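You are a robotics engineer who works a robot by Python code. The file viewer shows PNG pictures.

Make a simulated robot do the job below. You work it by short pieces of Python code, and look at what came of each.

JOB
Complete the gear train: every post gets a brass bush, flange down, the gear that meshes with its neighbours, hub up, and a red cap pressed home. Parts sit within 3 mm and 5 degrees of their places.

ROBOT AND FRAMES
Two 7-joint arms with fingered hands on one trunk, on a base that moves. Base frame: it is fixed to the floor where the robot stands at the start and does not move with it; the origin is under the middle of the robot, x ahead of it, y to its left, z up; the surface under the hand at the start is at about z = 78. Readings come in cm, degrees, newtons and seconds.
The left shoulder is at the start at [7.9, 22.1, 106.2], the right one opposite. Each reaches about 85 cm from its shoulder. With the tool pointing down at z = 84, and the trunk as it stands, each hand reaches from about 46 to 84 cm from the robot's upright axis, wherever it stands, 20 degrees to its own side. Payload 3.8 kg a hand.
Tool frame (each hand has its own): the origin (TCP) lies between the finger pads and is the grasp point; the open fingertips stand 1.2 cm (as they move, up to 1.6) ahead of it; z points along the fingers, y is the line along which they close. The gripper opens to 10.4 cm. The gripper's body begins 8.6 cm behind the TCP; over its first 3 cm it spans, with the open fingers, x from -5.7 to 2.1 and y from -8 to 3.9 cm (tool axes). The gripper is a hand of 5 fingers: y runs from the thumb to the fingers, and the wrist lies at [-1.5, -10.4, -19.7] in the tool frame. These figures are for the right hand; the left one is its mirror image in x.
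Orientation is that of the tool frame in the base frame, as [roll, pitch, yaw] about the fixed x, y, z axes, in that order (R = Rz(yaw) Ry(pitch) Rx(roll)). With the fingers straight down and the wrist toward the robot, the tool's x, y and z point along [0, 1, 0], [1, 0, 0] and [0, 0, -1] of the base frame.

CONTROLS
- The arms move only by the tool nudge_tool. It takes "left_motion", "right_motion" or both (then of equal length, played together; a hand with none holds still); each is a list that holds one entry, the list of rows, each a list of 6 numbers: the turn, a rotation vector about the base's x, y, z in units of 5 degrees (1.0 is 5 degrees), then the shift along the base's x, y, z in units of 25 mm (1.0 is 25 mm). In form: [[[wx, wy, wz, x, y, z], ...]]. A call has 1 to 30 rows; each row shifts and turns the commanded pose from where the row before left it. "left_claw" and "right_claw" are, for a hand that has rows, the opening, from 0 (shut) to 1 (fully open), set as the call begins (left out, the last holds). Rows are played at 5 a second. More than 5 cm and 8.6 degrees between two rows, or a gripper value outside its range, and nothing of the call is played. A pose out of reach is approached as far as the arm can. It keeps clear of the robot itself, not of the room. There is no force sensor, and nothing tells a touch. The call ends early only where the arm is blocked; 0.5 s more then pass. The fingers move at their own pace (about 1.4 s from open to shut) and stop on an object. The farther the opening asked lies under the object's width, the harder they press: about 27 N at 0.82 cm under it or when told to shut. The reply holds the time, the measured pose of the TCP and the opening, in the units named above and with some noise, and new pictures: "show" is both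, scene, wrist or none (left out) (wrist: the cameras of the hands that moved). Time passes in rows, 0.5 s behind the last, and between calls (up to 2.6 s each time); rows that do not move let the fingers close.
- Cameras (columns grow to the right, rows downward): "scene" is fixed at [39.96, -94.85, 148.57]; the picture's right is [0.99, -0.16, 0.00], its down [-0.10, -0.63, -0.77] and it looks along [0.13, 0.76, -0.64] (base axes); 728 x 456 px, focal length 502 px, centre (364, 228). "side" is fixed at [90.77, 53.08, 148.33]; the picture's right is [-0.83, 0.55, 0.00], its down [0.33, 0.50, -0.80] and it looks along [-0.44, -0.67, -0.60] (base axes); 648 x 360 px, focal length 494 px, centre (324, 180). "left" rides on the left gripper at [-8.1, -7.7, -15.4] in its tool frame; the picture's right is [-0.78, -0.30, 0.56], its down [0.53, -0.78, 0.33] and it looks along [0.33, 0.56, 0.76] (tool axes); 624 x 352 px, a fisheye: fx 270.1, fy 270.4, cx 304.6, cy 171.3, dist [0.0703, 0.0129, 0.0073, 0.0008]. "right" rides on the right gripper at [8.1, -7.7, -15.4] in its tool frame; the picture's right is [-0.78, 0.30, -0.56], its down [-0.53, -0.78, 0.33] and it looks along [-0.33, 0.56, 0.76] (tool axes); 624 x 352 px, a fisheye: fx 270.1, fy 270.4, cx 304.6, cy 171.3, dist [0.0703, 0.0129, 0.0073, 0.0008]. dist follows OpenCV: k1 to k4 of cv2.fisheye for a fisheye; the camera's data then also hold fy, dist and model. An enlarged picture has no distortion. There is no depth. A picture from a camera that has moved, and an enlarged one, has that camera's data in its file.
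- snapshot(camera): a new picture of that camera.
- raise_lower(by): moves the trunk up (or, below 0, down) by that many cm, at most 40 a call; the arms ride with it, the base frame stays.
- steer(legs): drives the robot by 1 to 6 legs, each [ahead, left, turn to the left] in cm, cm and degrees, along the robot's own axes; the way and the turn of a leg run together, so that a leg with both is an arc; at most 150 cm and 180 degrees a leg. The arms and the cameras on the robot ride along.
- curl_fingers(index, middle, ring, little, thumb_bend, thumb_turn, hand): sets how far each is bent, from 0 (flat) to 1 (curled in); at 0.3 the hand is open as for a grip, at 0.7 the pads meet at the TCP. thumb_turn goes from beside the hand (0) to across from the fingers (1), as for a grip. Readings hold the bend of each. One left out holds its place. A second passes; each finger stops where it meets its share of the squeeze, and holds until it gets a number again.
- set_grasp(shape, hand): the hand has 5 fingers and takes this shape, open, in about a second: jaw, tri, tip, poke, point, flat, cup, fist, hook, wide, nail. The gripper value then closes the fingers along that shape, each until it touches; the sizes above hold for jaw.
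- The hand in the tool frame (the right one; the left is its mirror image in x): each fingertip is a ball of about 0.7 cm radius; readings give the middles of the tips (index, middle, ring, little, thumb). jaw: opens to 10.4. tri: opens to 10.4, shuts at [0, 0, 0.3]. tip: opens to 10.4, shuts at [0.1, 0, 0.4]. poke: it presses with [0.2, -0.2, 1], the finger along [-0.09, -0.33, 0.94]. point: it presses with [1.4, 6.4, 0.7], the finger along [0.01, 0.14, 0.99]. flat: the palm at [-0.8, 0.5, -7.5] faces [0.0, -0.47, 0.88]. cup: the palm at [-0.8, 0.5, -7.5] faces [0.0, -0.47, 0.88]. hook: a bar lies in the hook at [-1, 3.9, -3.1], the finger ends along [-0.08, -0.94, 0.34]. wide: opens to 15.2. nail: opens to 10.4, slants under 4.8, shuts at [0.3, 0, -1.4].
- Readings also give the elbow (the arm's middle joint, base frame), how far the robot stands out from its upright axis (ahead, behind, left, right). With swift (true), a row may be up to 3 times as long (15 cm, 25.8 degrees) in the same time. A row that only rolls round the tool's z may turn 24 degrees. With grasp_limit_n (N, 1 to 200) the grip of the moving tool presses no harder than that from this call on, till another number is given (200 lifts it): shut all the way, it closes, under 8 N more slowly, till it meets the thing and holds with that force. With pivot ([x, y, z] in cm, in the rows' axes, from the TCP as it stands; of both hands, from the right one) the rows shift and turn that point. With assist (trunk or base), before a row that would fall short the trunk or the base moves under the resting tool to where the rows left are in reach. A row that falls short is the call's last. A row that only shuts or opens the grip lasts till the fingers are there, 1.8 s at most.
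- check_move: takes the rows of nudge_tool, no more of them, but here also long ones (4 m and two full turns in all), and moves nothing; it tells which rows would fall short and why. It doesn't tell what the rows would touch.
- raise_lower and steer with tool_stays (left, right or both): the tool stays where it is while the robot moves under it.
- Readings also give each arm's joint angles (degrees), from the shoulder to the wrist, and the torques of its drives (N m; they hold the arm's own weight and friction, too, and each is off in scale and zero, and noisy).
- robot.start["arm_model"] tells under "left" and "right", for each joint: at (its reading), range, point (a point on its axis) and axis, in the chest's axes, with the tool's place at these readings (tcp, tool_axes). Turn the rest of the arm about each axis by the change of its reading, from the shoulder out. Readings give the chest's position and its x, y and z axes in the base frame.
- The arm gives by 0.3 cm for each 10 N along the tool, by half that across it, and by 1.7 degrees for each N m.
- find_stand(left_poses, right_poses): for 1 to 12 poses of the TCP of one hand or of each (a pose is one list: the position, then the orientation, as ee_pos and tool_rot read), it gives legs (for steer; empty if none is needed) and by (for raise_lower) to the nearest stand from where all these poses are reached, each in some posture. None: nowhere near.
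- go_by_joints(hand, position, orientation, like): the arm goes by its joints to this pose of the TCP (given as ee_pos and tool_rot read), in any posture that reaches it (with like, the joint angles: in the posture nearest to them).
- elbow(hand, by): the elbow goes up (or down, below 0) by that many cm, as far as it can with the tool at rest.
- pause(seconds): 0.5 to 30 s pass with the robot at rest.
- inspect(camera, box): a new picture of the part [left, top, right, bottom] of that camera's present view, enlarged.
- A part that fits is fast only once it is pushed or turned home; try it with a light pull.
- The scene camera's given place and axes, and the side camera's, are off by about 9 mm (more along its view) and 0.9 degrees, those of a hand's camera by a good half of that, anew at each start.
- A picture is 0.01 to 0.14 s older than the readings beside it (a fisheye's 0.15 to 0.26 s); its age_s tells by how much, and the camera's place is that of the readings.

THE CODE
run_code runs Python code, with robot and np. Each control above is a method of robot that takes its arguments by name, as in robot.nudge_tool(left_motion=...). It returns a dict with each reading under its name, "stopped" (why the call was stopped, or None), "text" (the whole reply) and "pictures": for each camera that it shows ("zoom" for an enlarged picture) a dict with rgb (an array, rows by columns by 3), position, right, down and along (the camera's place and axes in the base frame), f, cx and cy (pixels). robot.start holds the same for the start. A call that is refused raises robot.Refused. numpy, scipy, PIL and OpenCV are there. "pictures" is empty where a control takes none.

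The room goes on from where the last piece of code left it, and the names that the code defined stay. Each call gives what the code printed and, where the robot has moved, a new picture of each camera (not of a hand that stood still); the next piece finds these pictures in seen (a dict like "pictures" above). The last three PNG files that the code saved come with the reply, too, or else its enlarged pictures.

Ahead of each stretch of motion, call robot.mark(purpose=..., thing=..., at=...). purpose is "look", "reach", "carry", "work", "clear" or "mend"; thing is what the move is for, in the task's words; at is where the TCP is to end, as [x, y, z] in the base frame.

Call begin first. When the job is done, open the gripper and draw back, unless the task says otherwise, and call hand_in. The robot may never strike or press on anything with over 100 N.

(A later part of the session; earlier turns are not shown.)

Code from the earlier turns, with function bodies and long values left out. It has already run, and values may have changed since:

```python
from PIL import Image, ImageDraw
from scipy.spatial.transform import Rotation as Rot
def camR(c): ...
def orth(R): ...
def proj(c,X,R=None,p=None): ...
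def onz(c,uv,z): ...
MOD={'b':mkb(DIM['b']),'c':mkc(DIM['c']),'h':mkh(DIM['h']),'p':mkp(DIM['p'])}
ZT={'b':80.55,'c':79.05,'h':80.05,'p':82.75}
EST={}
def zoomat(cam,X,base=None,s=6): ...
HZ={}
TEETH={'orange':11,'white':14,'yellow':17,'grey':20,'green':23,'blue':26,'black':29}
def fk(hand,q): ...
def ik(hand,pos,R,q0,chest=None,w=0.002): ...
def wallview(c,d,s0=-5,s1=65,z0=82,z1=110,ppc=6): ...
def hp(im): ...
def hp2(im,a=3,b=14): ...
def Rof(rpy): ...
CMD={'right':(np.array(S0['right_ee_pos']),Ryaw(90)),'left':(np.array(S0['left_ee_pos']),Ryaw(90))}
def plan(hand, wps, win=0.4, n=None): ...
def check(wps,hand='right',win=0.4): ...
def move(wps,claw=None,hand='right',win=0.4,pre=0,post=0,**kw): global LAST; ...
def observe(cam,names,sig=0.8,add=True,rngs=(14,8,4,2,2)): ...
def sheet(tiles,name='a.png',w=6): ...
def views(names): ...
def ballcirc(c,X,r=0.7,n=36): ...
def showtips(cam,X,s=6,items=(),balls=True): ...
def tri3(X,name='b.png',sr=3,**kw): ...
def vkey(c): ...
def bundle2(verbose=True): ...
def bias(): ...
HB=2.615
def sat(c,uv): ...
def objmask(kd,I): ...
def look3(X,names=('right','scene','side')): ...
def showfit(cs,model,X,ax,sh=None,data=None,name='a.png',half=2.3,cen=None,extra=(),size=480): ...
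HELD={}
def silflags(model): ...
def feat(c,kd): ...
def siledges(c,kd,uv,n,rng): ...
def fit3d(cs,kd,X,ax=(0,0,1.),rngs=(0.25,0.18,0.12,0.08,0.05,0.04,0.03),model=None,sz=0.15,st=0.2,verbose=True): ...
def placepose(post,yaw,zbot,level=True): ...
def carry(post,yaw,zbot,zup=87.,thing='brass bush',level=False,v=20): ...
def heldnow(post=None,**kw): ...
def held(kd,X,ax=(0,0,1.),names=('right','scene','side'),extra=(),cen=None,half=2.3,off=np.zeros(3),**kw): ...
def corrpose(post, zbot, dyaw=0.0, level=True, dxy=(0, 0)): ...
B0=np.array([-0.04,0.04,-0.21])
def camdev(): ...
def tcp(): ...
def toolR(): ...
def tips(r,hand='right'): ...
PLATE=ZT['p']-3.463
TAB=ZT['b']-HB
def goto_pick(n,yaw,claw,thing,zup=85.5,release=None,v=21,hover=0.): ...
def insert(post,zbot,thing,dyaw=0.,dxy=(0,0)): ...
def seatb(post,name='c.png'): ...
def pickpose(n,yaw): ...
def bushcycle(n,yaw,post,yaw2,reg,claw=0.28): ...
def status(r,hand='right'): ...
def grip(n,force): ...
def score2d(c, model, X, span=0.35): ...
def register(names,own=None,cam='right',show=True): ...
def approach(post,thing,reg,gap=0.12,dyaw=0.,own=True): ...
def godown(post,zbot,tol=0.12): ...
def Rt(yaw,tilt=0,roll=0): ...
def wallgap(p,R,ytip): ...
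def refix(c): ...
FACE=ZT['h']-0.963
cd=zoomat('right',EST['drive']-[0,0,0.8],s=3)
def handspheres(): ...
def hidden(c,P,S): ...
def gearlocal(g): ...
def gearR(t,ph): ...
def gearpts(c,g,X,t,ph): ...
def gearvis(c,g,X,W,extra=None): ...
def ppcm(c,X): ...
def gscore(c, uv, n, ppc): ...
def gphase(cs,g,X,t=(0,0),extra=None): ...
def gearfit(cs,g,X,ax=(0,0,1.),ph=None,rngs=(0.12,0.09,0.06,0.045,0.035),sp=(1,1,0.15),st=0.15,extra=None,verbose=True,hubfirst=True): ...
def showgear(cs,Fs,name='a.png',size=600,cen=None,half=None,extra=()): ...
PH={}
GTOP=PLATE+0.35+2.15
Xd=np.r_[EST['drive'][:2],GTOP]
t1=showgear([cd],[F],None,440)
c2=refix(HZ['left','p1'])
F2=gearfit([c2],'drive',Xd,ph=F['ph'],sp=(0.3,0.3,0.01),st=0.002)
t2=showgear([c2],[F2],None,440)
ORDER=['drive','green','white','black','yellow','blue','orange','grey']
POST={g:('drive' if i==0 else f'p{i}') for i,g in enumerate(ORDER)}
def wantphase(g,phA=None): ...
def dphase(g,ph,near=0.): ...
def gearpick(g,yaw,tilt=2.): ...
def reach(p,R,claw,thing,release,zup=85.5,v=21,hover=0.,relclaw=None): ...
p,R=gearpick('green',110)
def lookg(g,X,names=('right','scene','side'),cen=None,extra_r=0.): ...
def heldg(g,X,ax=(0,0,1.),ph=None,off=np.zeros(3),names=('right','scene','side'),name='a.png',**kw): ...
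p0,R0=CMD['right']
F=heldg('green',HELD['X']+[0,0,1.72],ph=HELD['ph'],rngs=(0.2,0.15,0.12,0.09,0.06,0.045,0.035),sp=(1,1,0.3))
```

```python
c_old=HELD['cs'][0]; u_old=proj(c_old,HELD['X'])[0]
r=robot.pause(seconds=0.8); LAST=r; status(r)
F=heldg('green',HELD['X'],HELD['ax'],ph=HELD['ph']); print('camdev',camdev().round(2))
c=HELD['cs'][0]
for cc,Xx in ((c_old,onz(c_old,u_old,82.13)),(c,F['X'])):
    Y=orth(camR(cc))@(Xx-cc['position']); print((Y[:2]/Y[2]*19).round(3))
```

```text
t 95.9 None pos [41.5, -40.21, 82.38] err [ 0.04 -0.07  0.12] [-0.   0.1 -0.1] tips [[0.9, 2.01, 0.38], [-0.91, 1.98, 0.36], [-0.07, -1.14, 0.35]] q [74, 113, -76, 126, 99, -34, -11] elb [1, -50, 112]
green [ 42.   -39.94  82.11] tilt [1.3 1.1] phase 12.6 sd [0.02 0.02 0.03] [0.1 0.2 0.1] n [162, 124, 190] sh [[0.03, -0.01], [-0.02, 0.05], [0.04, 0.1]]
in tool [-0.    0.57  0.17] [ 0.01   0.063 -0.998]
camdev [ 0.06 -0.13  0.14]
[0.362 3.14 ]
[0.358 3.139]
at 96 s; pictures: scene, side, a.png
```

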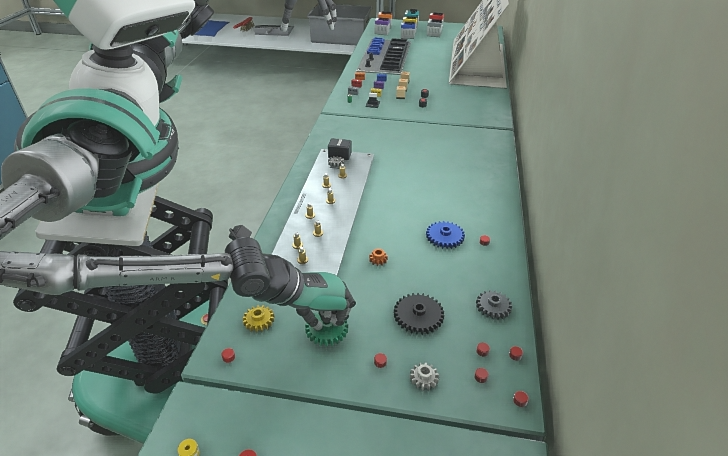

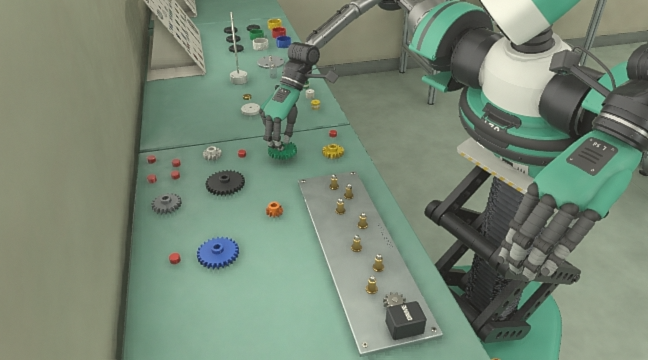

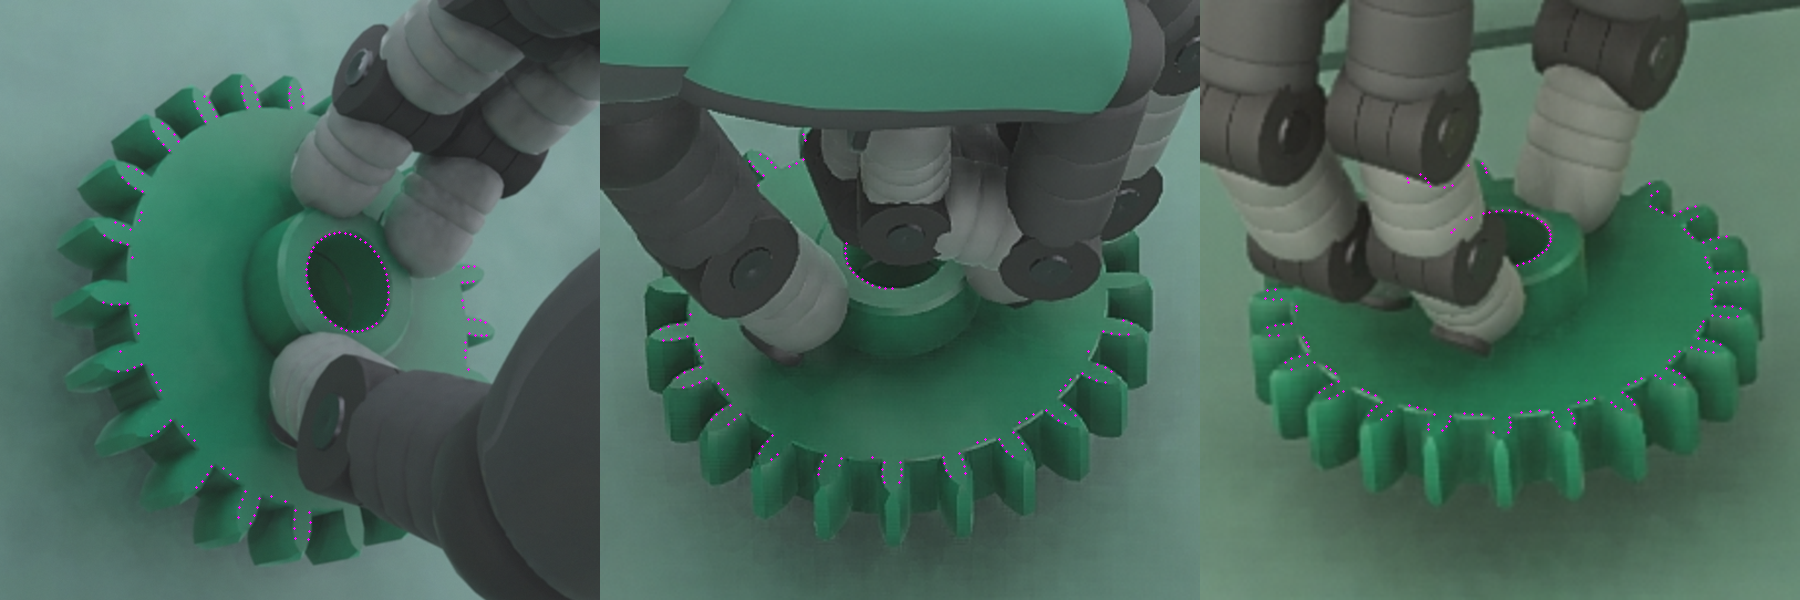

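```python
BT=PLATE+HB; GB=PLATE+0.35
MPB=[('c',0.268,0,-180,160,16),('c',0.395,-0.138,-70,70,10),('l',0.395,-0.2,-0.6,4),('c',0.687,-0.95,-70,70,12),('l',0.687,-1.2,-2.4,8),('c',1.08,-3.44,-85,85,20)]
MPT=[('c',0.268,0,-180,160,20),('c',0.395,-0.138,-80,80,14),('l',0.395,-0.2,-0.6,5),('c',0.38,-0.12,110,250,8)]
def carryg(g,near=0.,zb=None,zup=87.,v=17):
    p0,R0=CMD['right']; dy=dphase(g,HELD['ph'],near); zb=ZT['p']+0.35 if zb is None else zb
    R=Rot.from_rotvec([0,0,np.radians(dy)]).as_matrix()@Rot.from_rotvec(np.cross(HELD['ax'],[0,0,1.])).as_matrix()@R0
    p=np.r_[EST[POST[g]][:2],zb]-R@(HELD['p']-2.15*HELD['a']); print('turn',round(dy,1))
    robot.mark(purpose='carry',thing=g+' gear',at=p.tolist())
    d=(p-p0)*[1,1,0]; u=d/np.linalg.norm(d)
    return move([(np.r_[p0[:2],zup-1.5],R0,10),(np.r_[p0[:2],zup]+2*u,R0,v),(np.r_[p[:2],zup]-B0*[1,1,0],R,v),(p-B0,R,6)],win=0.6)
def hoverg(g,reg,names=('right','scene','side'),wide=True):
    off=register([(n,MPB,EST[n]) if isinstance(n,str) else n for n in reg]) if reg else np.zeros(3)
    X=tcp()+toolR()@HELD['p']; ax=toolR()@HELD['a']; e=gearR(ax[:2]/ax[2],0).T@(toolR()@HELD['e']); ph=np.arctan2(e[1],e[0])
    F=heldg(g,X,ax,ph,off=off,names=names,rngs=((0.2,0.15) if wide else ())+(0.12,0.09,0.06,0.045,0.035),sp=(1,1,0.25)); bot=F['X']-2.15*F['ax']
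    print('bottom - post',(bot-EST[POST[g]]).round(2),'turn left',round(dphase(g,F['ph']),2)); return F,bot
carryg('green')
F,bot=hoverg('green',['p2','p3'])
```

```text
turn 2.2
t 100.7 None pos [50.01, 7.44, 85.55] err [-0.01 -0.25  0.15] [0.1 0.1 0.1] tips [[0.8, 0.93, 0.16], [-0.88, 1.02, 0.09], [-0.05, 0.22, -0.06]] q [83, 22, -73, 112, 39, -84, 60] elb [35, -30, 97]
   p2 [ 0.2  -0.08  0.  ] 0.5 0.88
   p3 [ 0.19 -0.12  0.  ] 0.5 0.9
hand view offset [ 0.2 -0.1  0. ] 2
green [50.1   7.74 85.36] tilt [-3.5 -0.6] phase 13.93 sd [0.02 0.02 0.03] [0.3 0.4 0.2] n [26, 79, 27] sh [[0.01, 0.0], [0.01, -0.0], [0.04, 0.02]]
in tool [0.01 0.09 0.05] [ 0.023  0.003 -1.   ]
bottom - post [-0.32 -0.15  0.45] turn left 0.88
at 101 s; pictures: scene, right, side, a.png
```

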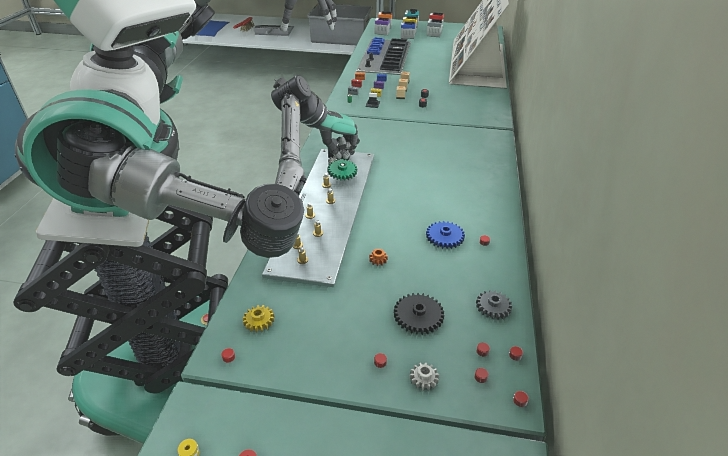

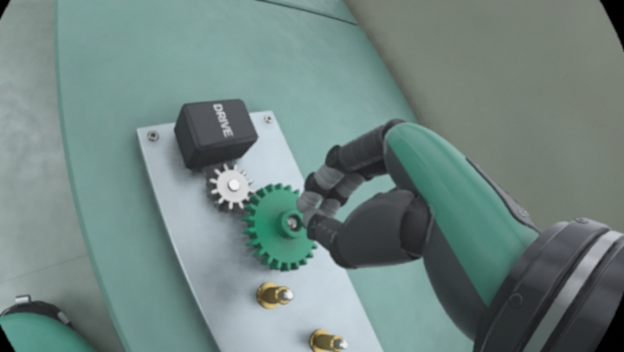

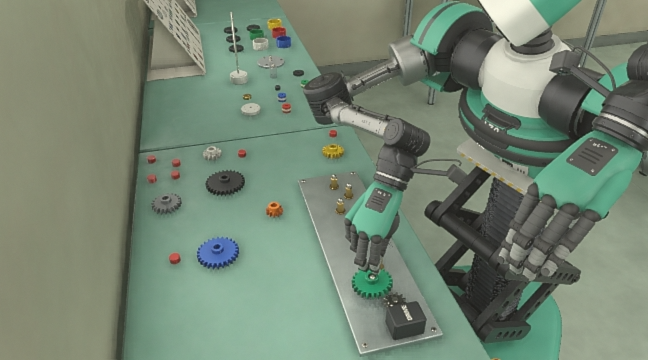

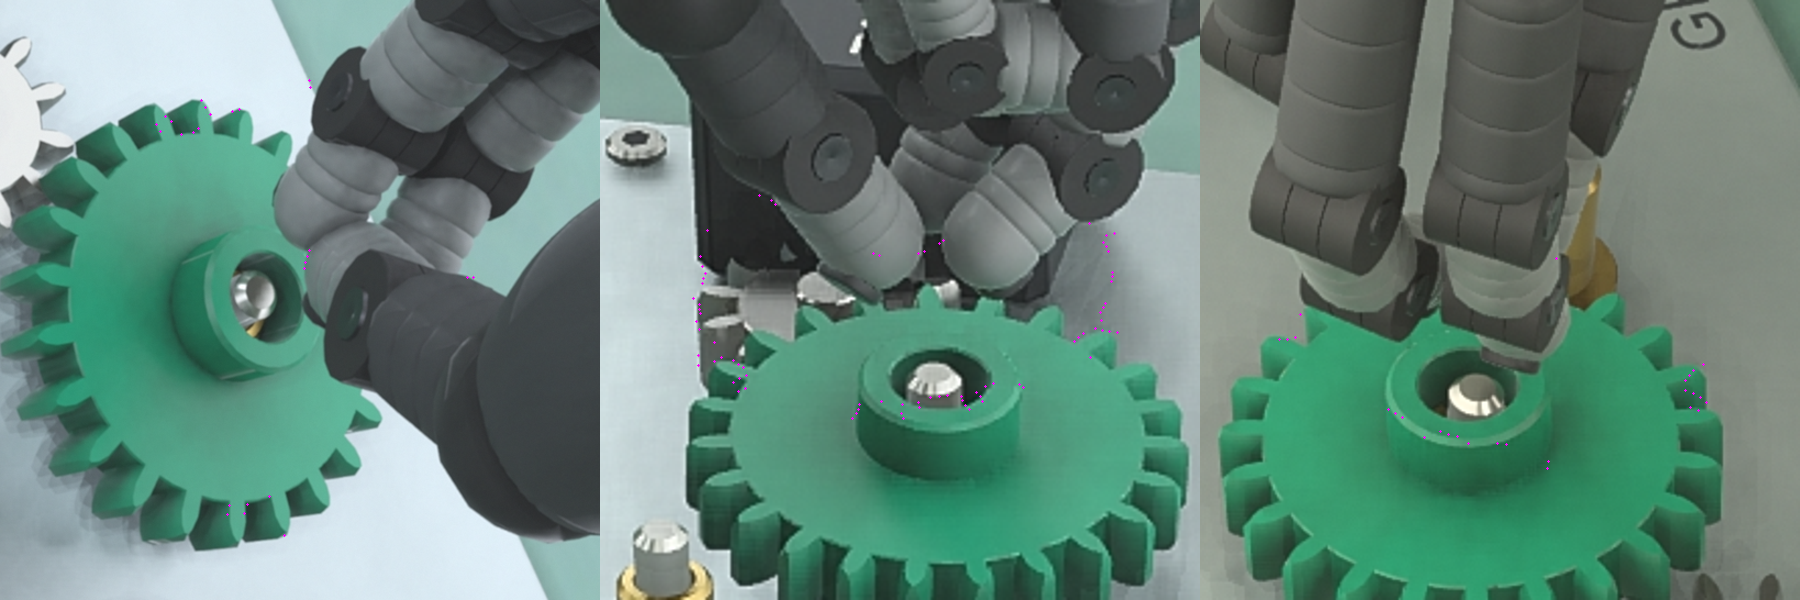

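```python
off=np.array([0.2,-0.1,0])
X0=np.r_[EST['p1'][:2],82.85]
cs=lookg('green',X0,cen=X0+[-0.3,1.5,-1.5],extra_r=2.0)
cs[0]['position']=cs[0]['position']-off
F=gearfit(cs,'green',X0,rngs=(0.25,0.2,0.15,0.12,0.09,0.06,0.045,0.035),sp=(0.2,0.2,0.4))
Xd=np.r_[EST['drive'][:2],GTOP]
FD=gearfit(cs[:1],'drive',Xd,ph=PH['drive'],sp=(0.3,0.3,0.01),st=0.002,extra=np.array([np.r_[F['X']-[0,0,1.5]+3.0*np.array([np.cos(a),np.sin(a),0]),0.85] for a in np.arange(0,6.3,0.25)]))
print('bottom over seat',F['X'][2]-2.15-GB,'turn left',dphase('green',F['ph']))
showgear(cs,[F],cen=X0+[-0.3,1.5,-1.5],half=5.5)
showgear(cs[:1],[FD],'b.png',cen=X0+[-0.6,3.3,-2],half=2.8)
```

```text
green [50.61  7.8  82.76] tilt [ 2.2 -5.2] phase 6.96 sd [0.02 0.02 0.03] [0.1 0.1 0.1] n [199, 289, 204] sh [[-0.01, -0.01], [0.02, 0.04], [-0.05, 0.01]]
drive [49.56 13.18 81.8 ] tilt [-0. -0.] phase 10.92 sd [0.02 0.02 0.01] [0.1 0.1 0.2] n [130] sh [[0.01, -0.0]]
bottom over seat 0.9605910785448799 turn left -7.809307236320758
at 101 s; pictures: a.png, b.png
```

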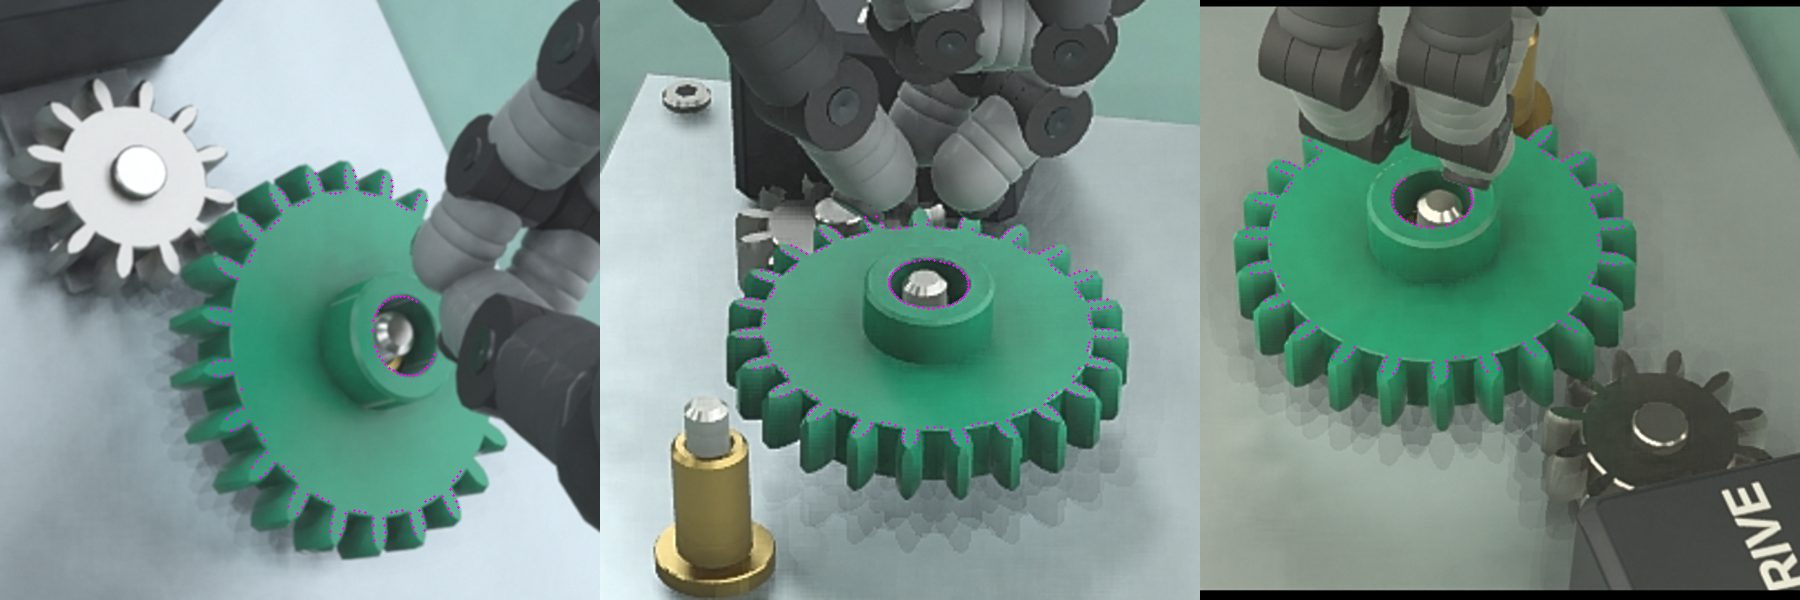

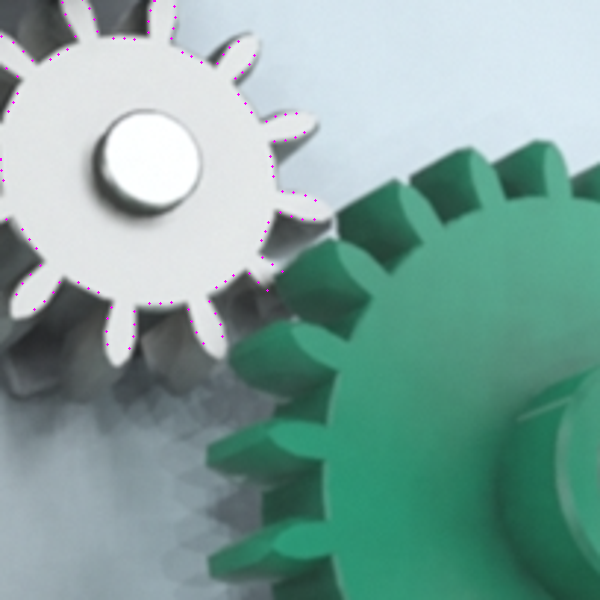

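```python
PH['green']=F['ph']
p0,R0=CMD['right']; yaw0=np.degrees(np.arctan2(R0[1,0],R0[0,0])); R=Rt(yaw0,1.5)
p=np.r_[EST['p1'][:2]+[0.05,-0.05],81.80+1.08]-(R@[0.04,0.1,0.34])*[1,1,0]
robot.mark(purpose='mend',thing='green gear',at=p.tolist())
move([],claw=0.36,pre=1)
move([(p-B0+[0,0,0.8],R,6),(p-B0,R,3)])
move([],claw=0,pre=2,grasp_limit_n=7)
off=register([(n,MPB,EST[n]) for n in ('p2','p3')],show=False)
F=heldg('green',F['X'],F['ax'],F['ph'],off=off,rngs=(0.15,0.12,0.09,0.06,0.045,0.035)); print('over seat',F['X'][2]-2.15-GB,'turn left',dphase('green',F['ph']),camdev())
```

```text
t 101.9 None pos [50.02, 7.43, 85.55] err [-0.   -0.26  0.15] [0.1 0.1 0.1] tips [[0.88, 2.69, 0.4], [-0.9, 2.51, 0.39], [0.0, -2.74, 0.26]] q [83, 22, -73, 112, 39, -84, 60] elb [35, -30, 97]
t 103.2 None pos [50.56, 7.64, 83.03] err [ 0.04 -0.14  0.15] [ 0.2 -0.1  0.1] tips [[0.88, 2.69, 0.4], [-0.9, 2.51, 0.39], [0.0, -2.74, 0.26]] q [83, 21, -76, 109, 39, -82, 60] elb [34, -30, 96]
t 104.7 None pos [50.58, 7.63, 82.98] err [ 0.06 -0.15  0.1 ] [ 0.2 -0.1  0.1] tips [[0.95, 1.54, 0.41], [-0.88, 1.71, 0.37], [0.0, -1.59, 0.33]] q [82, 21, -76, 109, 39, -82, 60] elb [34, -30, 96]
hand view offset [ 0.27 -0.14  0.  ] 1
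green [50.55  7.78 82.77] tilt [ 1.1 -4.9] phase 6.84 sd [0.02 0.02 0.03] [0.1 0.2 0.1] n [164, 212, 147] sh [[0.0, -0.0], [0.03, 0.03], [-0.0, 0.04]]
in tool [-0.02  0.03  0.11] [-0.087  0.011 -0.996]
over seat 0.96978254768824 turn left -7.691484905857219 [ 0.05445721 -0.1497093   0.0968397 ]
at 105 s; pictures: scene, right, side, a.png
```

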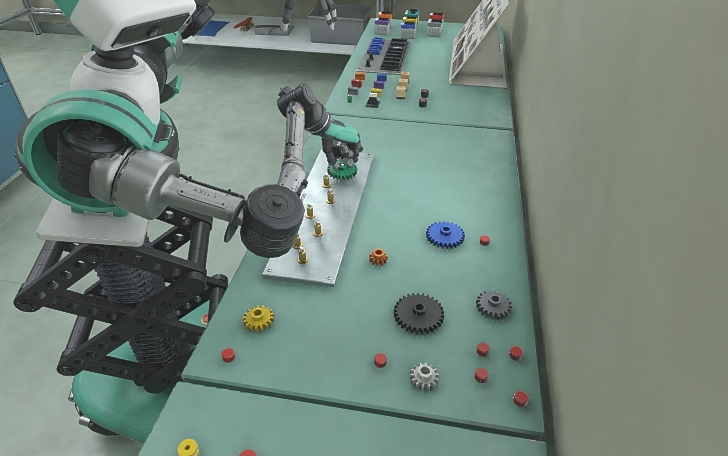

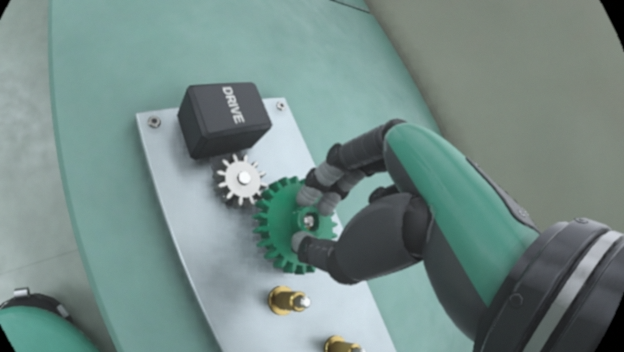

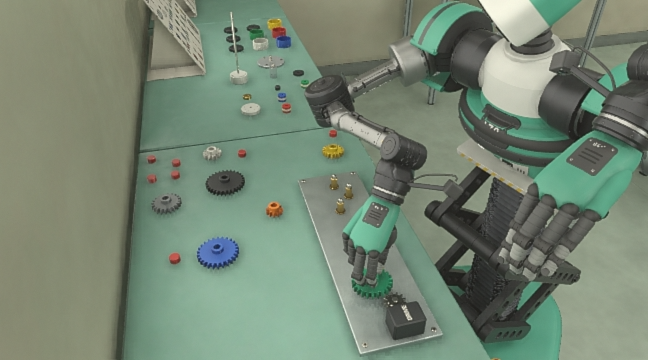

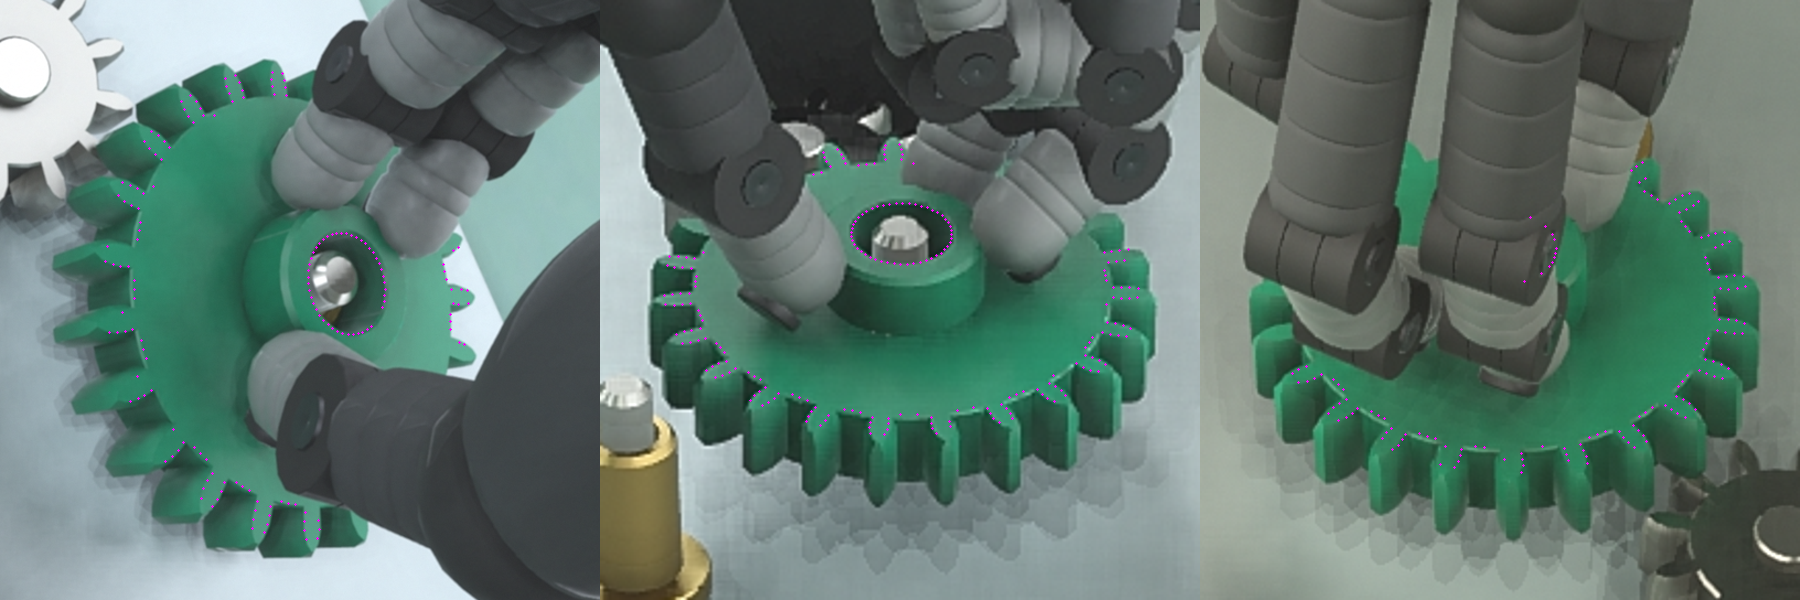

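```python
def gearpose(g,zbot,dyaw,level=True):
    return corrpose(POST[g],zbot,dyaw,level)
dy=dphase('green',F['ph']); zb=F['X'][2]-2.15
pa,Ra=gearpose('green',zb+0.1,dy,level=False); pa[:2]=CMD['right'][0][:2]
pb,Rb=gearpose('green',zb-0.1,dy); pc,Rc=gearpose('green',GB+0.0,dy)
robot.mark(purpose='mend',thing='green gear',at=(pc+B0).tolist())
move([(pa,Ra,2,14),(pb,Rb,2,14),(pc,Rc,1.8)])
off=register([(n,MPB,EST[n]) for n in ('p2','p3')],show=False)
F=heldg('green',np.r_[EST['p1'][:2],GTOP+0.05],off=off,rngs=(0.15,0.12,0.09,0.06,0.045,0.035)); print('over seat',F['X'][2]-2.15-GB,'turn left',dphase('green',F['ph']),camdev())
```

```text
t 106.8 None pos [50.58, 7.7, 82.1] err [ 0.06 -0.23  0.19] [ 0.3  0.2 -0.2] tips [[0.95, 1.54, 0.41], [-0.76, 1.7, 0.34], [0.17, -1.66, 0.26]] q [83, 15, -78, 105, 35, -91, 66] elb [35, -27, 97]
hand view offset [ 0.23 -0.07  0.  ] 1
green [50.61  7.9  81.85] tilt [ 0.  -0.7] phase 13.58 sd [0.02 0.02 0.03] [0.1 0.2 0.1] n [154, 205, 142] sh [[0.0, -0.01], [-0.02, 0.05], [-0.01, 0.0]]
in tool [-0.05  0.08  0.06] [-0.098  0.008 -0.995]
over seat 0.052929083061044935 turn left 1.2231741747412093 [ 0.16494405 -0.10659234  0.19211133]
at 107 s; pictures: scene, right, side, a.png
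```

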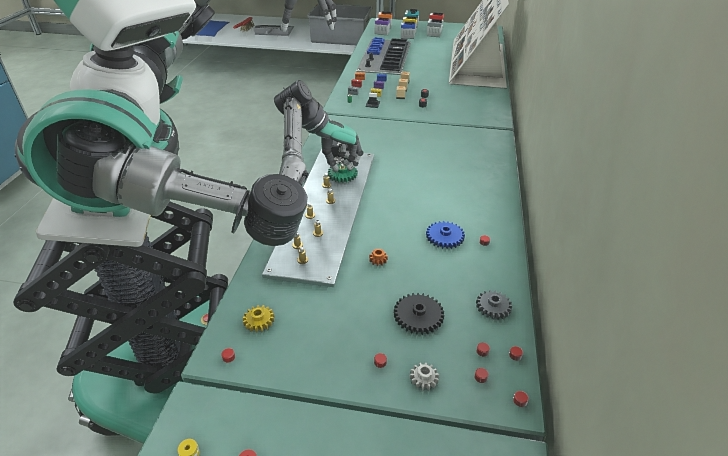

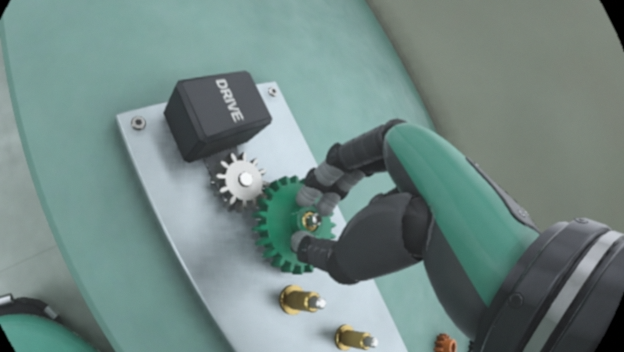

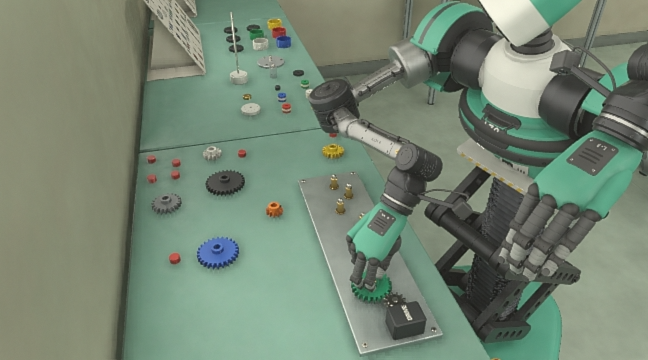

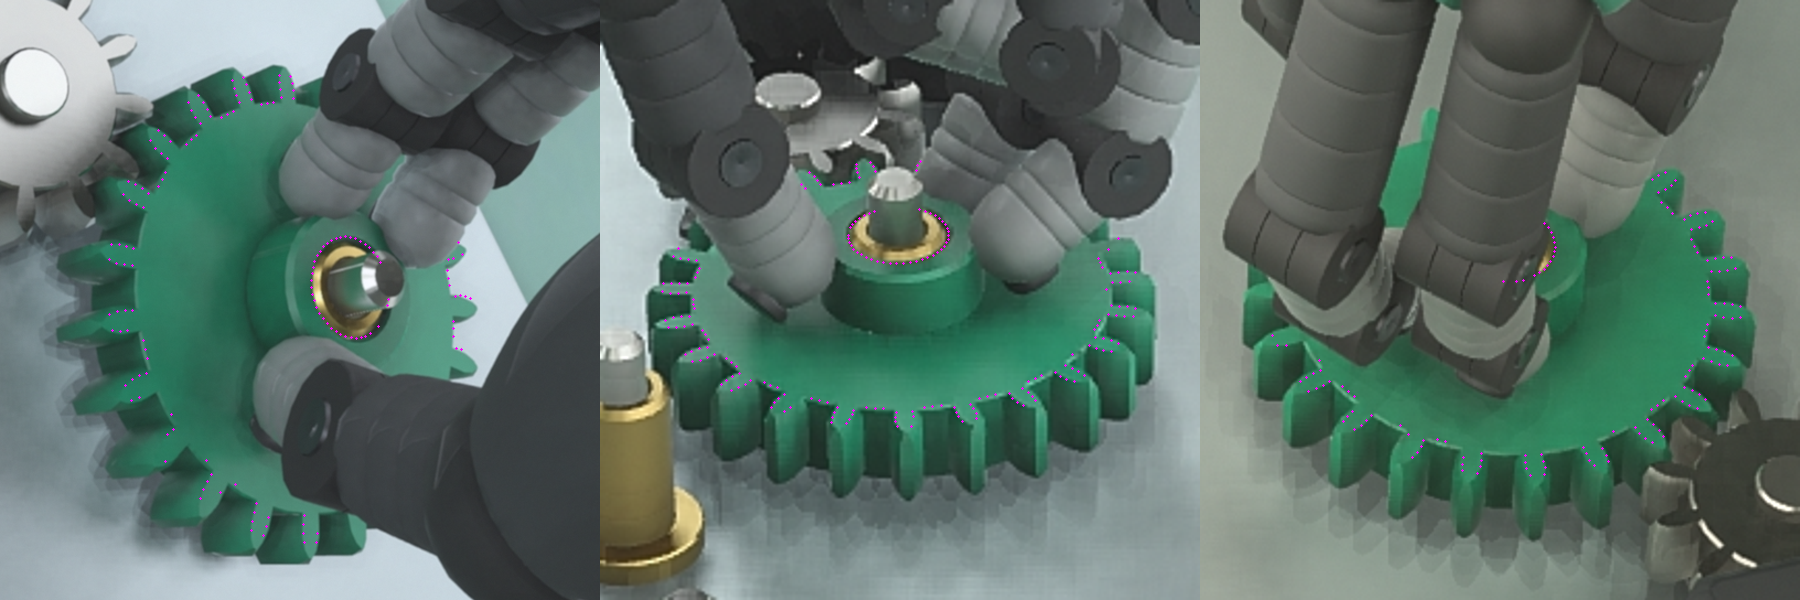

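```python
PH['green']=F['ph']; DONE=['drive','green']
def toolspheres(yf,yt,xs=(0.88,-0.88)):
    S=[]
    def chain(pts):
        for (a,ra),(b,rb) in zip(pts,pts[1:]):
            for s in np.linspace(0,1,5): S.append(np.r_[np.array(a)*(1-s)+np.array(b)*s,ra*(1-s)+rb*s])
    u=(yf-2.1)/3.8
    for x in xs: chain([((x,yf,0.38),0.75),((x,3.5+u*2.8,-0.7-u*0.8),0.82),((x,5.0+u*1.5,-2.9-u*1.0),0.88),((x,3.3,-7.8),1.1)])
    u=(-yt-2.1)/3.8
    chain([((0,yt,0.28),0.82),((0,-3.0-u*2.9,-1.5-u*0.3),0.95),((0.3,-3.7-u*1.4,-4.6),1.35),((0.5,-3.3,-8.5),2.0)])
    chain([((-2.7,3.2,-7.5),1.0),((-2.6,3.0,-2.8),0.9),((-2.6,0.7,-2.5),0.9),((-2.5,-0.6,-5.5),0.8)])
    chain([((-4.4,2.8,-7),1.0),((-4.2,2.3,-3.2),0.9),((-4,0.2,-3.3),0.9),((-3.7,-0.7,-6.2),0.8)])
    chain([((-3.5,1.5,-9),2.2),((-3,-3,-12),2.4),((-1.5,-6,-15),4),((-1.5,-10.4,-19.7),4.5)]); chain([((0,1.5,-9),2.0),((0,-3,-12),2.2)])
    return np.array(S)
def handspheres():
    t=np.array(LAST['right_fingertips']); S=toolspheres(t[:2,1].mean(),t[4,1]); return np.c_[tcp()+S[:,:3]@toolR().T,S[:,3]+0.05]
def obstacles(done,skip):
    O=[('motor',EST['drive'][:2]+[1.5,4.4],3.4,83.6)]
    for i in range(1,8):
        if f'p{i}'!=skip: O+=[(f'p{i}',EST[f'p{i}'][:2],0.4,ZT['p']),(f'bush{i}',EST[f'p{i}'][:2],0.69,BT),(f'fl{i}',EST[f'p{i}'][:2],1.08,GB)]
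    for g in done: O+=[(g,EST[POST[g]][:2],0.15*TEETH[g]+0.3,GB+1.19),(g+'hub',EST[POST[g]][:2],1.19,GTOP)]
    return O
def clearance(p,R,S,O):
    W=p+S[:,:3]@R.T; best=(9,'')
    for n,c,r,zt in O:
        dr=np.linalg.norm(W[:,:2]-c,axis=1)-r; dz=W[:,2]-zt
        d=np.where((dr>0)&(dz>0),np.hypot(dr,dz),np.maximum(dr,dz))-S[:,3]
        if d.min()<best[0]: best=(round(float(d.min()),2),n)
    return best
def rimY(g,extra=0.):
    r=0.15*TEETH[g]+0.3+0.5+extra; return np.sqrt(r*r-0.88**2),-r
def placeclear(g,yaw,done):
    R=Rt(yaw,1); p=np.r_[EST[POST[g]][:2],GB+1.15]
    return min(clearance(p,R,toolspheres(*rimY(g,e)),obstacles(done,POST[g])) for e in (0,0.7))
done=list(DONE)
for g in ['white','black','yellow','orange','blue','grey']:
    print(g,[(y,)+placeclear(g,y,done) for y in range(20,170,10)]); done.append(g)
P_=360/14; print('white, thumb in a gap: place yaw',(np.degrees(wantphase('white'))+P_/2-90)%P_+P_*np.arange(4))
```

```text
white [(20, 0.37, 'p3'), (30, 0.88, 'bush3'), (40, 0.92, 'green'), (50, 0.42, 'green'), (60, -0.08, 'green'), (70, -0.59, 'green'), (80, -1.11, 'green'), (90, -1.12, 'green'), (100, -1.12, 'green'), (110, -1.12, 'green'), (120, -1.12, 'green'), (130, -1.12, 'green'), (140, -1.12, 'green'), (150, -1.12, 'green'), (160, -1.12, 'green')]
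black [(20, -1.24, 'white'), (30, -0.29, 'white'), (40, 0.66, 'white'), (50, 1.57, 'white'), (60, 2.42, 'p4'), (70, 2.92, 'p4'), (80, 3.51, 'p4'), (90, 2.94, 'fl4'), (100, 2.01, 'fl4'), (110, 1.05, 'fl4'), (120, 0.21, 'bush4'), (130, -0.46, 'bush4'), (140, -0.27, 'bush4'), (150, -0.48, 'white'), (160, -1.08, 'white')]
yellow [(20, 0.01, 'p5'), (30, 0.3, 'bush5'), (40, 0.92, 'bush5'), (50, 1.09, 'black'), (60, 0.51, 'black'), (70, -0.08, 'black'), (80, -0.72, 'black'), (90, -1.1, 'black'), (100, -1.11, 'black'), (110, -1.11, 'black'), (120, -1.11, 'black'), (130, -1.11, 'black'), (140, -1.11, 'black'), (150, -1.11, 'black'), (160, -1.11, 'black')]
orange [(20, -1.06, 'p7'), (30, -0.66, 'bush7'), (40, 0.05, 'bush7'), (50, 0.07, 'p7'), (60, 0.21, 'p7'), (70, 0.38, 'p7'), (80, 0.39, 'p7'), (90, 0.44, 'p7'), (100, 0.24, 'bush5'), (110, -0.31, 'p5'), (120, -0.35, 'p5'), (130, -0.26, 'p5'), (140, -0.38, 'p5'), (150, 0.12, 'bush5'), (160, 0.71, 'bush7')]
blue [(20, -1.23, 'yellow'), (30, -1.23, 'yellow'), (40, -0.51, 'yellow'), (50, 0.41, 'yellow'), (60, 1.24, 'yellow'), (70, 2.06, 'yellow'), (80, 1.32, 'orange'), (90, 0.5, 'orange'), (100, -0.33, 'orange'), (110, -1.23, 'orange'), (120, -1.45, 'orangehub'), (130, -1.62, 'orangehub'), (140, -1.23, 'orange'), (150, -0.48, 'orange'), (160, -1.08, 'yellow')]
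grey [(20, -1.22, 'orange'), (30, -1.07, 'orange'), (40, -0.36, 'orange'), (50, 0.32, 'orange'), (60, 0.99, 'orange'), (70, 1.62, 'orange'), (80, 2.23, 'orange'), (90, 2.1, 'blue'), (100, 1.34, 'blue'), (110, 0.58, 'blue'), (120, -0.08, 'blue'), (130, -0.57, 'blue'), (140, -0.72, 'blue'), (150, -0.72, 'blue'), (160, -1.11, 'orange')]
white, thumb in a gap: place yaw [ 3.40512488 29.1194106  54.83369631 80.54798203]
at 107 s; pictures: none, as the robot has not moved
```

```python
print('grey without blue',[(y,)+placeclear('grey',y,['drive','green','white','black','yellow','orange']) for y in range(110,150,5)])
print('orange',[(y,)+placeclear('orange',y,['drive','green','white','black','yellow']) for y in range(150,190,5)])
chest=(np.array(LAST['chest position']),orth(np.array(LAST['chest axes']))); qn=np.array(LAST['right_joint angles'])
for n,yaws in (('p2',(30,40)),('p3',(70,80,90)),('p4',(40,50)),('p5',(50,60,70,80)),('p6',(160,165)),('p7',(120,130,135))):
    for yaw in yaws:
        print(n,yaw,[(round(e,2),np.round(q).astype(int).tolist()) for q,e in [ik('right',np.r_[EST[n][:2],z],Rt(yaw,1),np.array([60,50,-50,130,50,-80,30.]),chest) for z in (80.8,85.5)]])
pose=lambda n,z,yaw:[float(EST[n][0]),float(EST[n][1]),z,180,0,yaw]
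print(robot.find_stand(right_poses=[pose('p5',80.8,70),pose('p5',86,70),pose('blue',79.2,90),pose('blue',86,90)])['text'])
print(robot.find_stand(right_poses=[pose('p5',80.8,70),pose('p5',86,70),pose('blue',79.2,90),pose('grey',79.2,70),pose('p7',80.8,85),pose('p7',86,85)])['text'])
```

```text
grey without blue [(110, 1.97, 'orange'), (115, 1.67, 'orange'), (120, 1.35, 'orange'), (125, 1.03, 'orange'), (130, 0.7, 'orange'), (135, 0.37, 'orange'), (140, 0.04, 'orange'), (145, -0.29, 'orange')]
orange [(150, 0.12, 'bush5'), (155, 0.44, 'bush5'), (160, 0.71, 'bush7'), (165, 0.39, 'bush7'), (170, 0.09, 'bush7'), (175, -0.17, 'bush7'), (180, -0.37, 'bush7'), (185, -0.51, 'bush7')]
p2 30 [(np.float64(3.74), [27, -23, -43, 101, -55, -115, 75]), (np.float64(5.66), [28, -23, -44, 107, -57, -115, 70])]
p2 40 [(np.float64(2.01), [28, -23, -43, 102, -53, -115, 67]), (np.float64(0.0), [108, 4, -95, 98, 69, -115, 139])]
p3 70 [(np.float64(0.0), [34, 0, -42, 120, -22, -115, 50]), (np.float64(0.0), [84, 25, -75, 121, 38, -115, 98])]
p3 80 [(np.float64(0.0), [60, 24, -62, 123, 16, -111, 75]), (np.float64(0.0), [69, 23, -62, 124, 25, -115, 78])]
p3 90 [(np.float64(0.0), [59, 28, -61, 125, 20, -103, 68]), (np.float64(0.0), [66, 26, -58, 126, 27, -109, 68])]
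p4 40 [(np.float64(0.0), [102, 26, -99, 124, 62, -115, 145]), (np.float64(0.0), [111, 26, -97, 125, 71, -115, 145])]
p4 50 [(np.float64(0.0), [97, 29, -95, 128, 53, -115, 134]), (np.float64(0.0), [106, 29, -94, 129, 63, -115, 134])]
p5 50 [(np.float64(0.0), [87, 44, -86, 134, 43, -115, 121]), (np.float64(0.0), [99, 44, -88, 135, 55, -115, 123])]
p5 60 [(np.float64(0.0), [69, 46, -70, 137, 31, -115, 102]), (np.float64(0.0), [86, 47, -76, 138, 46, -115, 107])]
p5 70 [(np.float64(0.0), [50, 43, -53, 139, 20, -112, 81]), (np.float64(0.0), [67, 46, -58, 141, 35, -115, 88])]
p5 80 [(np.float64(0.0), [49, 49, -51, 141, 24, -103, 74]), (np.float64(0.0), [56, 47, -48, 143, 32, -110, 74])]
p6 160 [(np.float64(0.0), [50, 83, -47, 136, 93, -52, -25]), (np.float64(0.0), [54, 83, -41, 137, 99, -57, -23])]
p6 165 [(np.float64(0.0), [48, 80, -44, 134, 96, -55, -31]), (np.float64(0.0), [51, 81, -37, 135, 102, -61, -29])]
p7 120 [(np.float64(0.8), [63, 95, -63, 144, 64, -44, 29]), (np.float64(1.26), [11, 48, 11, 144, 62, -90, 9])]
p7 130 [(np.float64(0.0), [58, 97, -59, 143, 73, -40, 13]), (np.float64(0.15), [9, 44, 14, 144, 65, -91, -3])]
p7 135 [(np.float64(0.0), [59, 96, -59, 141, 79, -40, 4]), (np.float64(0.0), [10, 44, 14, 143, 69, -91, -8])]
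legs: [[7.5, -7.5, 0.0]]
by: 0.0
legs: [[0.0, -15.0, 0.0]]
by: 0.0
at 107 s; pictures: scene, side
```

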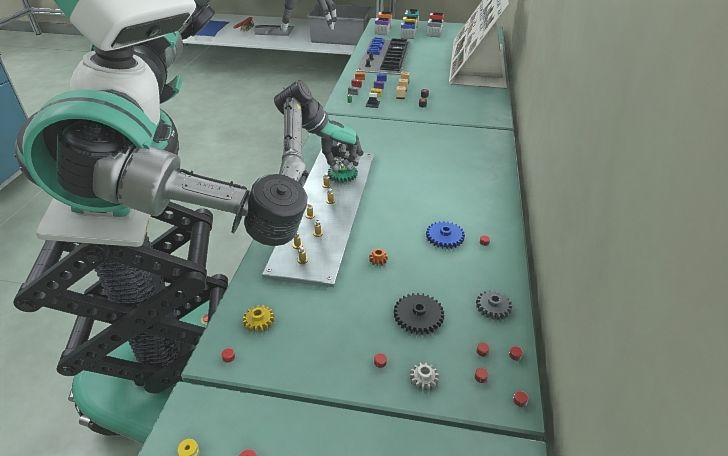

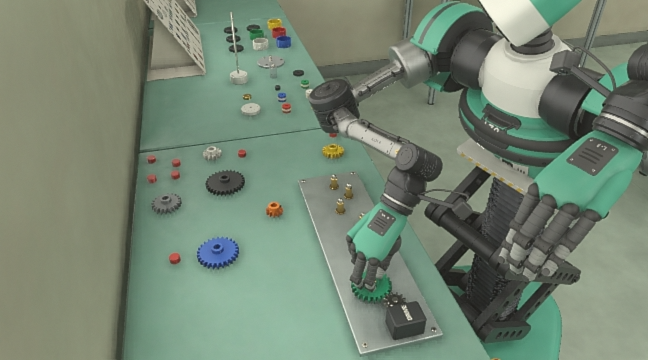

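```python
done=list(DONE)
for g in ['white','black','yellow','blue','orange','grey']:
    print(g,[(y,)+placeclear(g,y,done) for y in range(170,280,10)]); done.append(g)
q_=np.array([70,45,-55,110,90,-70,-50.])
for n,zs,yaws in (('p2',(80.8,86),(200,215,230)),('p3',(80.8,),(210,240)),('p4',(80.8,),(200,215,230)),('p5',(80.8,),(220,240,260)),('p6',(80.8,),(215,230)),('p7',(80.8,),(240,260)),('white',(79.2,),(120,150,170,190)),('yellow',(79.2,),(160,190,210)),('orange',(79.2,),(170,200,220))):
    for yaw in yaws:
        print(n,yaw,[(round(float(e),2),np.round(q).astype(int).tolist(),(chest[0]+fk('right',q)[2][3]@chest[1]).round().tolist()) for q,e in [ik('right',np.r_[EST[n][:2],z],Rt(yaw,1),q_,chest) for z in zs]])
```

```text
white [(170, -1.12, 'green'), (180, -1.02, 'green'), (190, -0.47, 'green'), (200, 0.02, 'green'), (210, 0.53, 'green'), (220, 0.92, 'p1'), (230, 1.14, 'p1'), (240, 0.73, 'green'), (250, 0.21, 'green'), (260, -0.37, 'green'), (270, -0.97, 'green')]
black [(170, -1.22, 'whitehub'), (180, -1.15, 'whitehub'), (190, -1.38, 'whitehub'), (200, -1.08, 'white'), (210, -1.07, 'white'), (220, -0.13, 'white'), (230, 0.78, 'white'), (240, 1.0, 'p2'), (250, 1.0, 'p2'), (260, 1.32, 'p2'), (270, 1.55, 'p2')]
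yellow [(170, -1.11, 'black'), (180, -1.1, 'black'), (190, -0.45, 'black'), (200, 0.15, 'black'), (210, 0.74, 'black'), (220, 1.32, 'black'), (230, 1.57, 'black'), (240, 1.32, 'black'), (250, 0.72, 'black'), (260, 0.07, 'black'), (270, -0.64, 'black')]
blue [(170, -1.09, 'yellow'), (180, -1.11, 'yellowhub'), (190, -1.09, 'yellow'), (200, -1.13, 'yellowhub'), (210, -1.09, 'yellow'), (220, -1.08, 'yellow'), (230, -0.38, 'yellow'), (240, 0.45, 'yellow'), (250, 0.97, 'p4'), (260, 1.05, 'p4'), (270, 0.83, 'fl6')]
orange [(170, -1.13, 'blue'), (180, -1.13, 'blue'), (190, -0.81, 'blue'), (200, -0.38, 'blue'), (210, 0.04, 'blue'), (220, 0.47, 'blue'), (230, 0.52, 'blue'), (240, 0.08, 'blue'), (250, -0.4, 'blue'), (260, -0.93, 'blue'), (270, -1.19, 'blue')]
grey [(170, -1.29, 'orangehub'), (180, -1.68, 'orangehub'), (190, -1.18, 'orangehub'), (200, -1.73, 'orangehub'), (210, -1.13, 'orangehub'), (220, -1.11, 'orange'), (230, -0.48, 'orange'), (240, 0.18, 'orange'), (250, 0.38, 'p6'), (260, 0.39, 'p6'), (270, 0.44, 'p6')]
p2 200 [(0.0, [75, 24, -63, 93, 92, -79, -50], [33.0, -32.0, 94.0]), (0.0, [80, 24, -61, 94, 96, -83, -46], [34.0, -31.0, 96.0])]
p2 215 [(0.0, [77, 19, -64, 85, 97, -87, -65], [34.0, -29.0, 94.0]), (0.0, [81, 19, -61, 86, 100, -91, -61], [35.0, -29.0, 97.0])]
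p2 230 [(0.0, [79, 14, -64, 77, 99, -96, -79], [35.0, -26.0, 95.0]), (0.0, [83, 13, -62, 78, 103, -100, -75], [35.0, -26.0, 97.0])]
p3 210 [(0.0, [74, 30, -60, 93, 99, -87, -64], [31.0, -35.0, 94.0])]
p3 240 [(0.0, [79, 20, -63, 79, 102, -104, -90], [34.0, -30.0, 95.0])]
p4 200 [(0.0, [67, 47, -57, 112, 99, -79, -54], [26.0, -42.0, 94.0])]
p4 215 [(0.0, [69, 42, -59, 106, 103, -88, -67], [28.0, -40.0, 94.0])]
p4 230 [(0.0, [72, 37, -60, 101, 105, -97, -78], [30.0, -37.0, 94.0])]
p5 220 [(0.0, [69, 48, -56, 103, 107, -95, -78], [26.0, -42.0, 95.0])]
p5 240 [(0.0, [72, 41, -59, 97, 106, -106, -93], [29.0, -39.0, 95.0])]
p5 260 [(0.0, [77, 36, -65, 94, 105, -115, -108], [31.0, -37.0, 96.0])]
p6 215 [(0.0, [63, 61, -53, 115, 110, -89, -76], [21.0, -46.0, 97.0])]
p6 230 [(0.0, [66, 55, -55, 111, 110, -98, -86], [24.0, -45.0, 96.0])]
p7 240 [(0.0, [67, 57, -55, 107, 110, -107, -99], [23.0, -45.0, 97.0])]
p7 260 [(0.0, [73, 53, -62, 106, 108, -115, -113], [26.0, -44.0, 97.0])]
white 120 [(0.0, [57, 75, -42, 70, 105, -59, -47], [16.0, -50.0, 101.0])]
white 150 [(0.0, [72, 60, -44, 44, 104, -86, -83], [23.0, -46.0, 99.0])]
white 170 [(0.46, [90, 44, -51, 11, 94, -101, -113], [30.0, -41.0, 103.0])]
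white 190 [(2.24, [90, 40, -37, 11, 73, -108, -129], [31.0, -40.0, 103.0])]
yellow 160 [(0.0, [80, 119, -87, 131, 127, -53, -78], [-2.0, -49.0, 111.0])]
yellow 190 [(0.0, [73, 107, -78, 123, 128, -71, -98], [3.0, -51.0, 110.0])]
yellow 210 [(0.0, [68, 100, -71, 119, 125, -82, -108], [6.0, -51.0, 108.0])]
orange 170 [(0.0, [65, 56, -50, 91, 101, -74, -57], [23.0, -45.0, 96.0])]
orange 200 [(0.0, [72, 45, -52, 75, 103, -95, -85], [28.0, -41.0, 96.0])]
orange 220 [(0.0, [78, 38, -56, 65, 101, -107, -103], [31.0, -38.0, 97.0])]
at 107 s; pictures: none, as the robot has not moved
```

```python
def gapyaw(g,ph,near):
    P_=360/TEETH[g]; y=np.degrees(ph)+P_/2-90; return (y-near+P_/2)%P_-P_/2+near
def rimpick(g,yaw):
    R=Rt(yaw,1.0); return np.r_[EST[g][:2],TAB+1.08]-(R@[0.0,-0.05,0.34])*[1,1,0],R
def rimclaw(g,extra=1.1): return min(1.0,(0.3*TEETH[g]+0.6+extra)/10.25)
def yawof(R): return np.degrees(np.arctan2(R[1,0],R[0,0]))%360
yaw=gapyaw('white',PH['white'],147); p,R=rimpick('white',yaw); print(yaw,rimclaw('white'))
reach(p,R,rimclaw('white'),'white gear','green gear',relclaw=0.36)
print(camdev())
move([],claw=0,pre=2,grasp_limit_n=12)
F=heldg('white',EST['white'],ph=PH['white'],rngs=(0.2,0.15,0.12,0.09,0.06,0.045,0.035)); print(camdev())
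```

```text
146.69504464159778 0.575609756097561
t 108.3 None pos [50.62, 7.72, 81.94] err [ 0.1  -0.21  0.03] [ 0.3  0.3 -0.2] tips [[0.83, 3.09, 0.3], [-0.81, 2.5, 0.42], [-0.01, -2.86, 0.28]] q [83, 15, -78, 105, 35, -91, 66] elb [35, -27, 97]
t 113.0 None pos [56.55, -51.12, 79.12] err [-0.06 -0.31 -0.04] [-0.1  0.2 -0.1] tips [[0.9, 3.66, 0.47], [-0.8, 3.72, 0.4], [0.0, -3.8, 0.26]] q [76, 64, -56, 47, 113, -80, -80] elb [22, -47, 101]
[ 0.08033828 -0.06309728  0.0593649 ]
t 113.9 None pos [56.55, -51.13, 79.16] err [-0.06 -0.32  0.  ] [-0.2  0.2 -0.2] tips [[0.93, 2.72, 0.51], [-0.83, 2.56, 0.36], [0.01, -3.13, 0.29]] q [76, 64, -56, 47, 113, -80, -80] elb [22, -47, 101]
white [ 56.44 -50.89  80.29] tilt [-0.3  0. ] phase 18.63 sd [0.03 0.02 0.03] [0.3 0.4 0.2] n [140, 0, 65] sh [[0.0, -0.0], [-0.0, 0.0], [-0.0, 0.02]]
in tool [ 0.09 -0.15 -1.14] [ 0.004  0.015 -1.   ]
[ 0.10033828 -0.05309728  0.1093649 ]
at 114 s; pictures: scene, right, side, a.png
```

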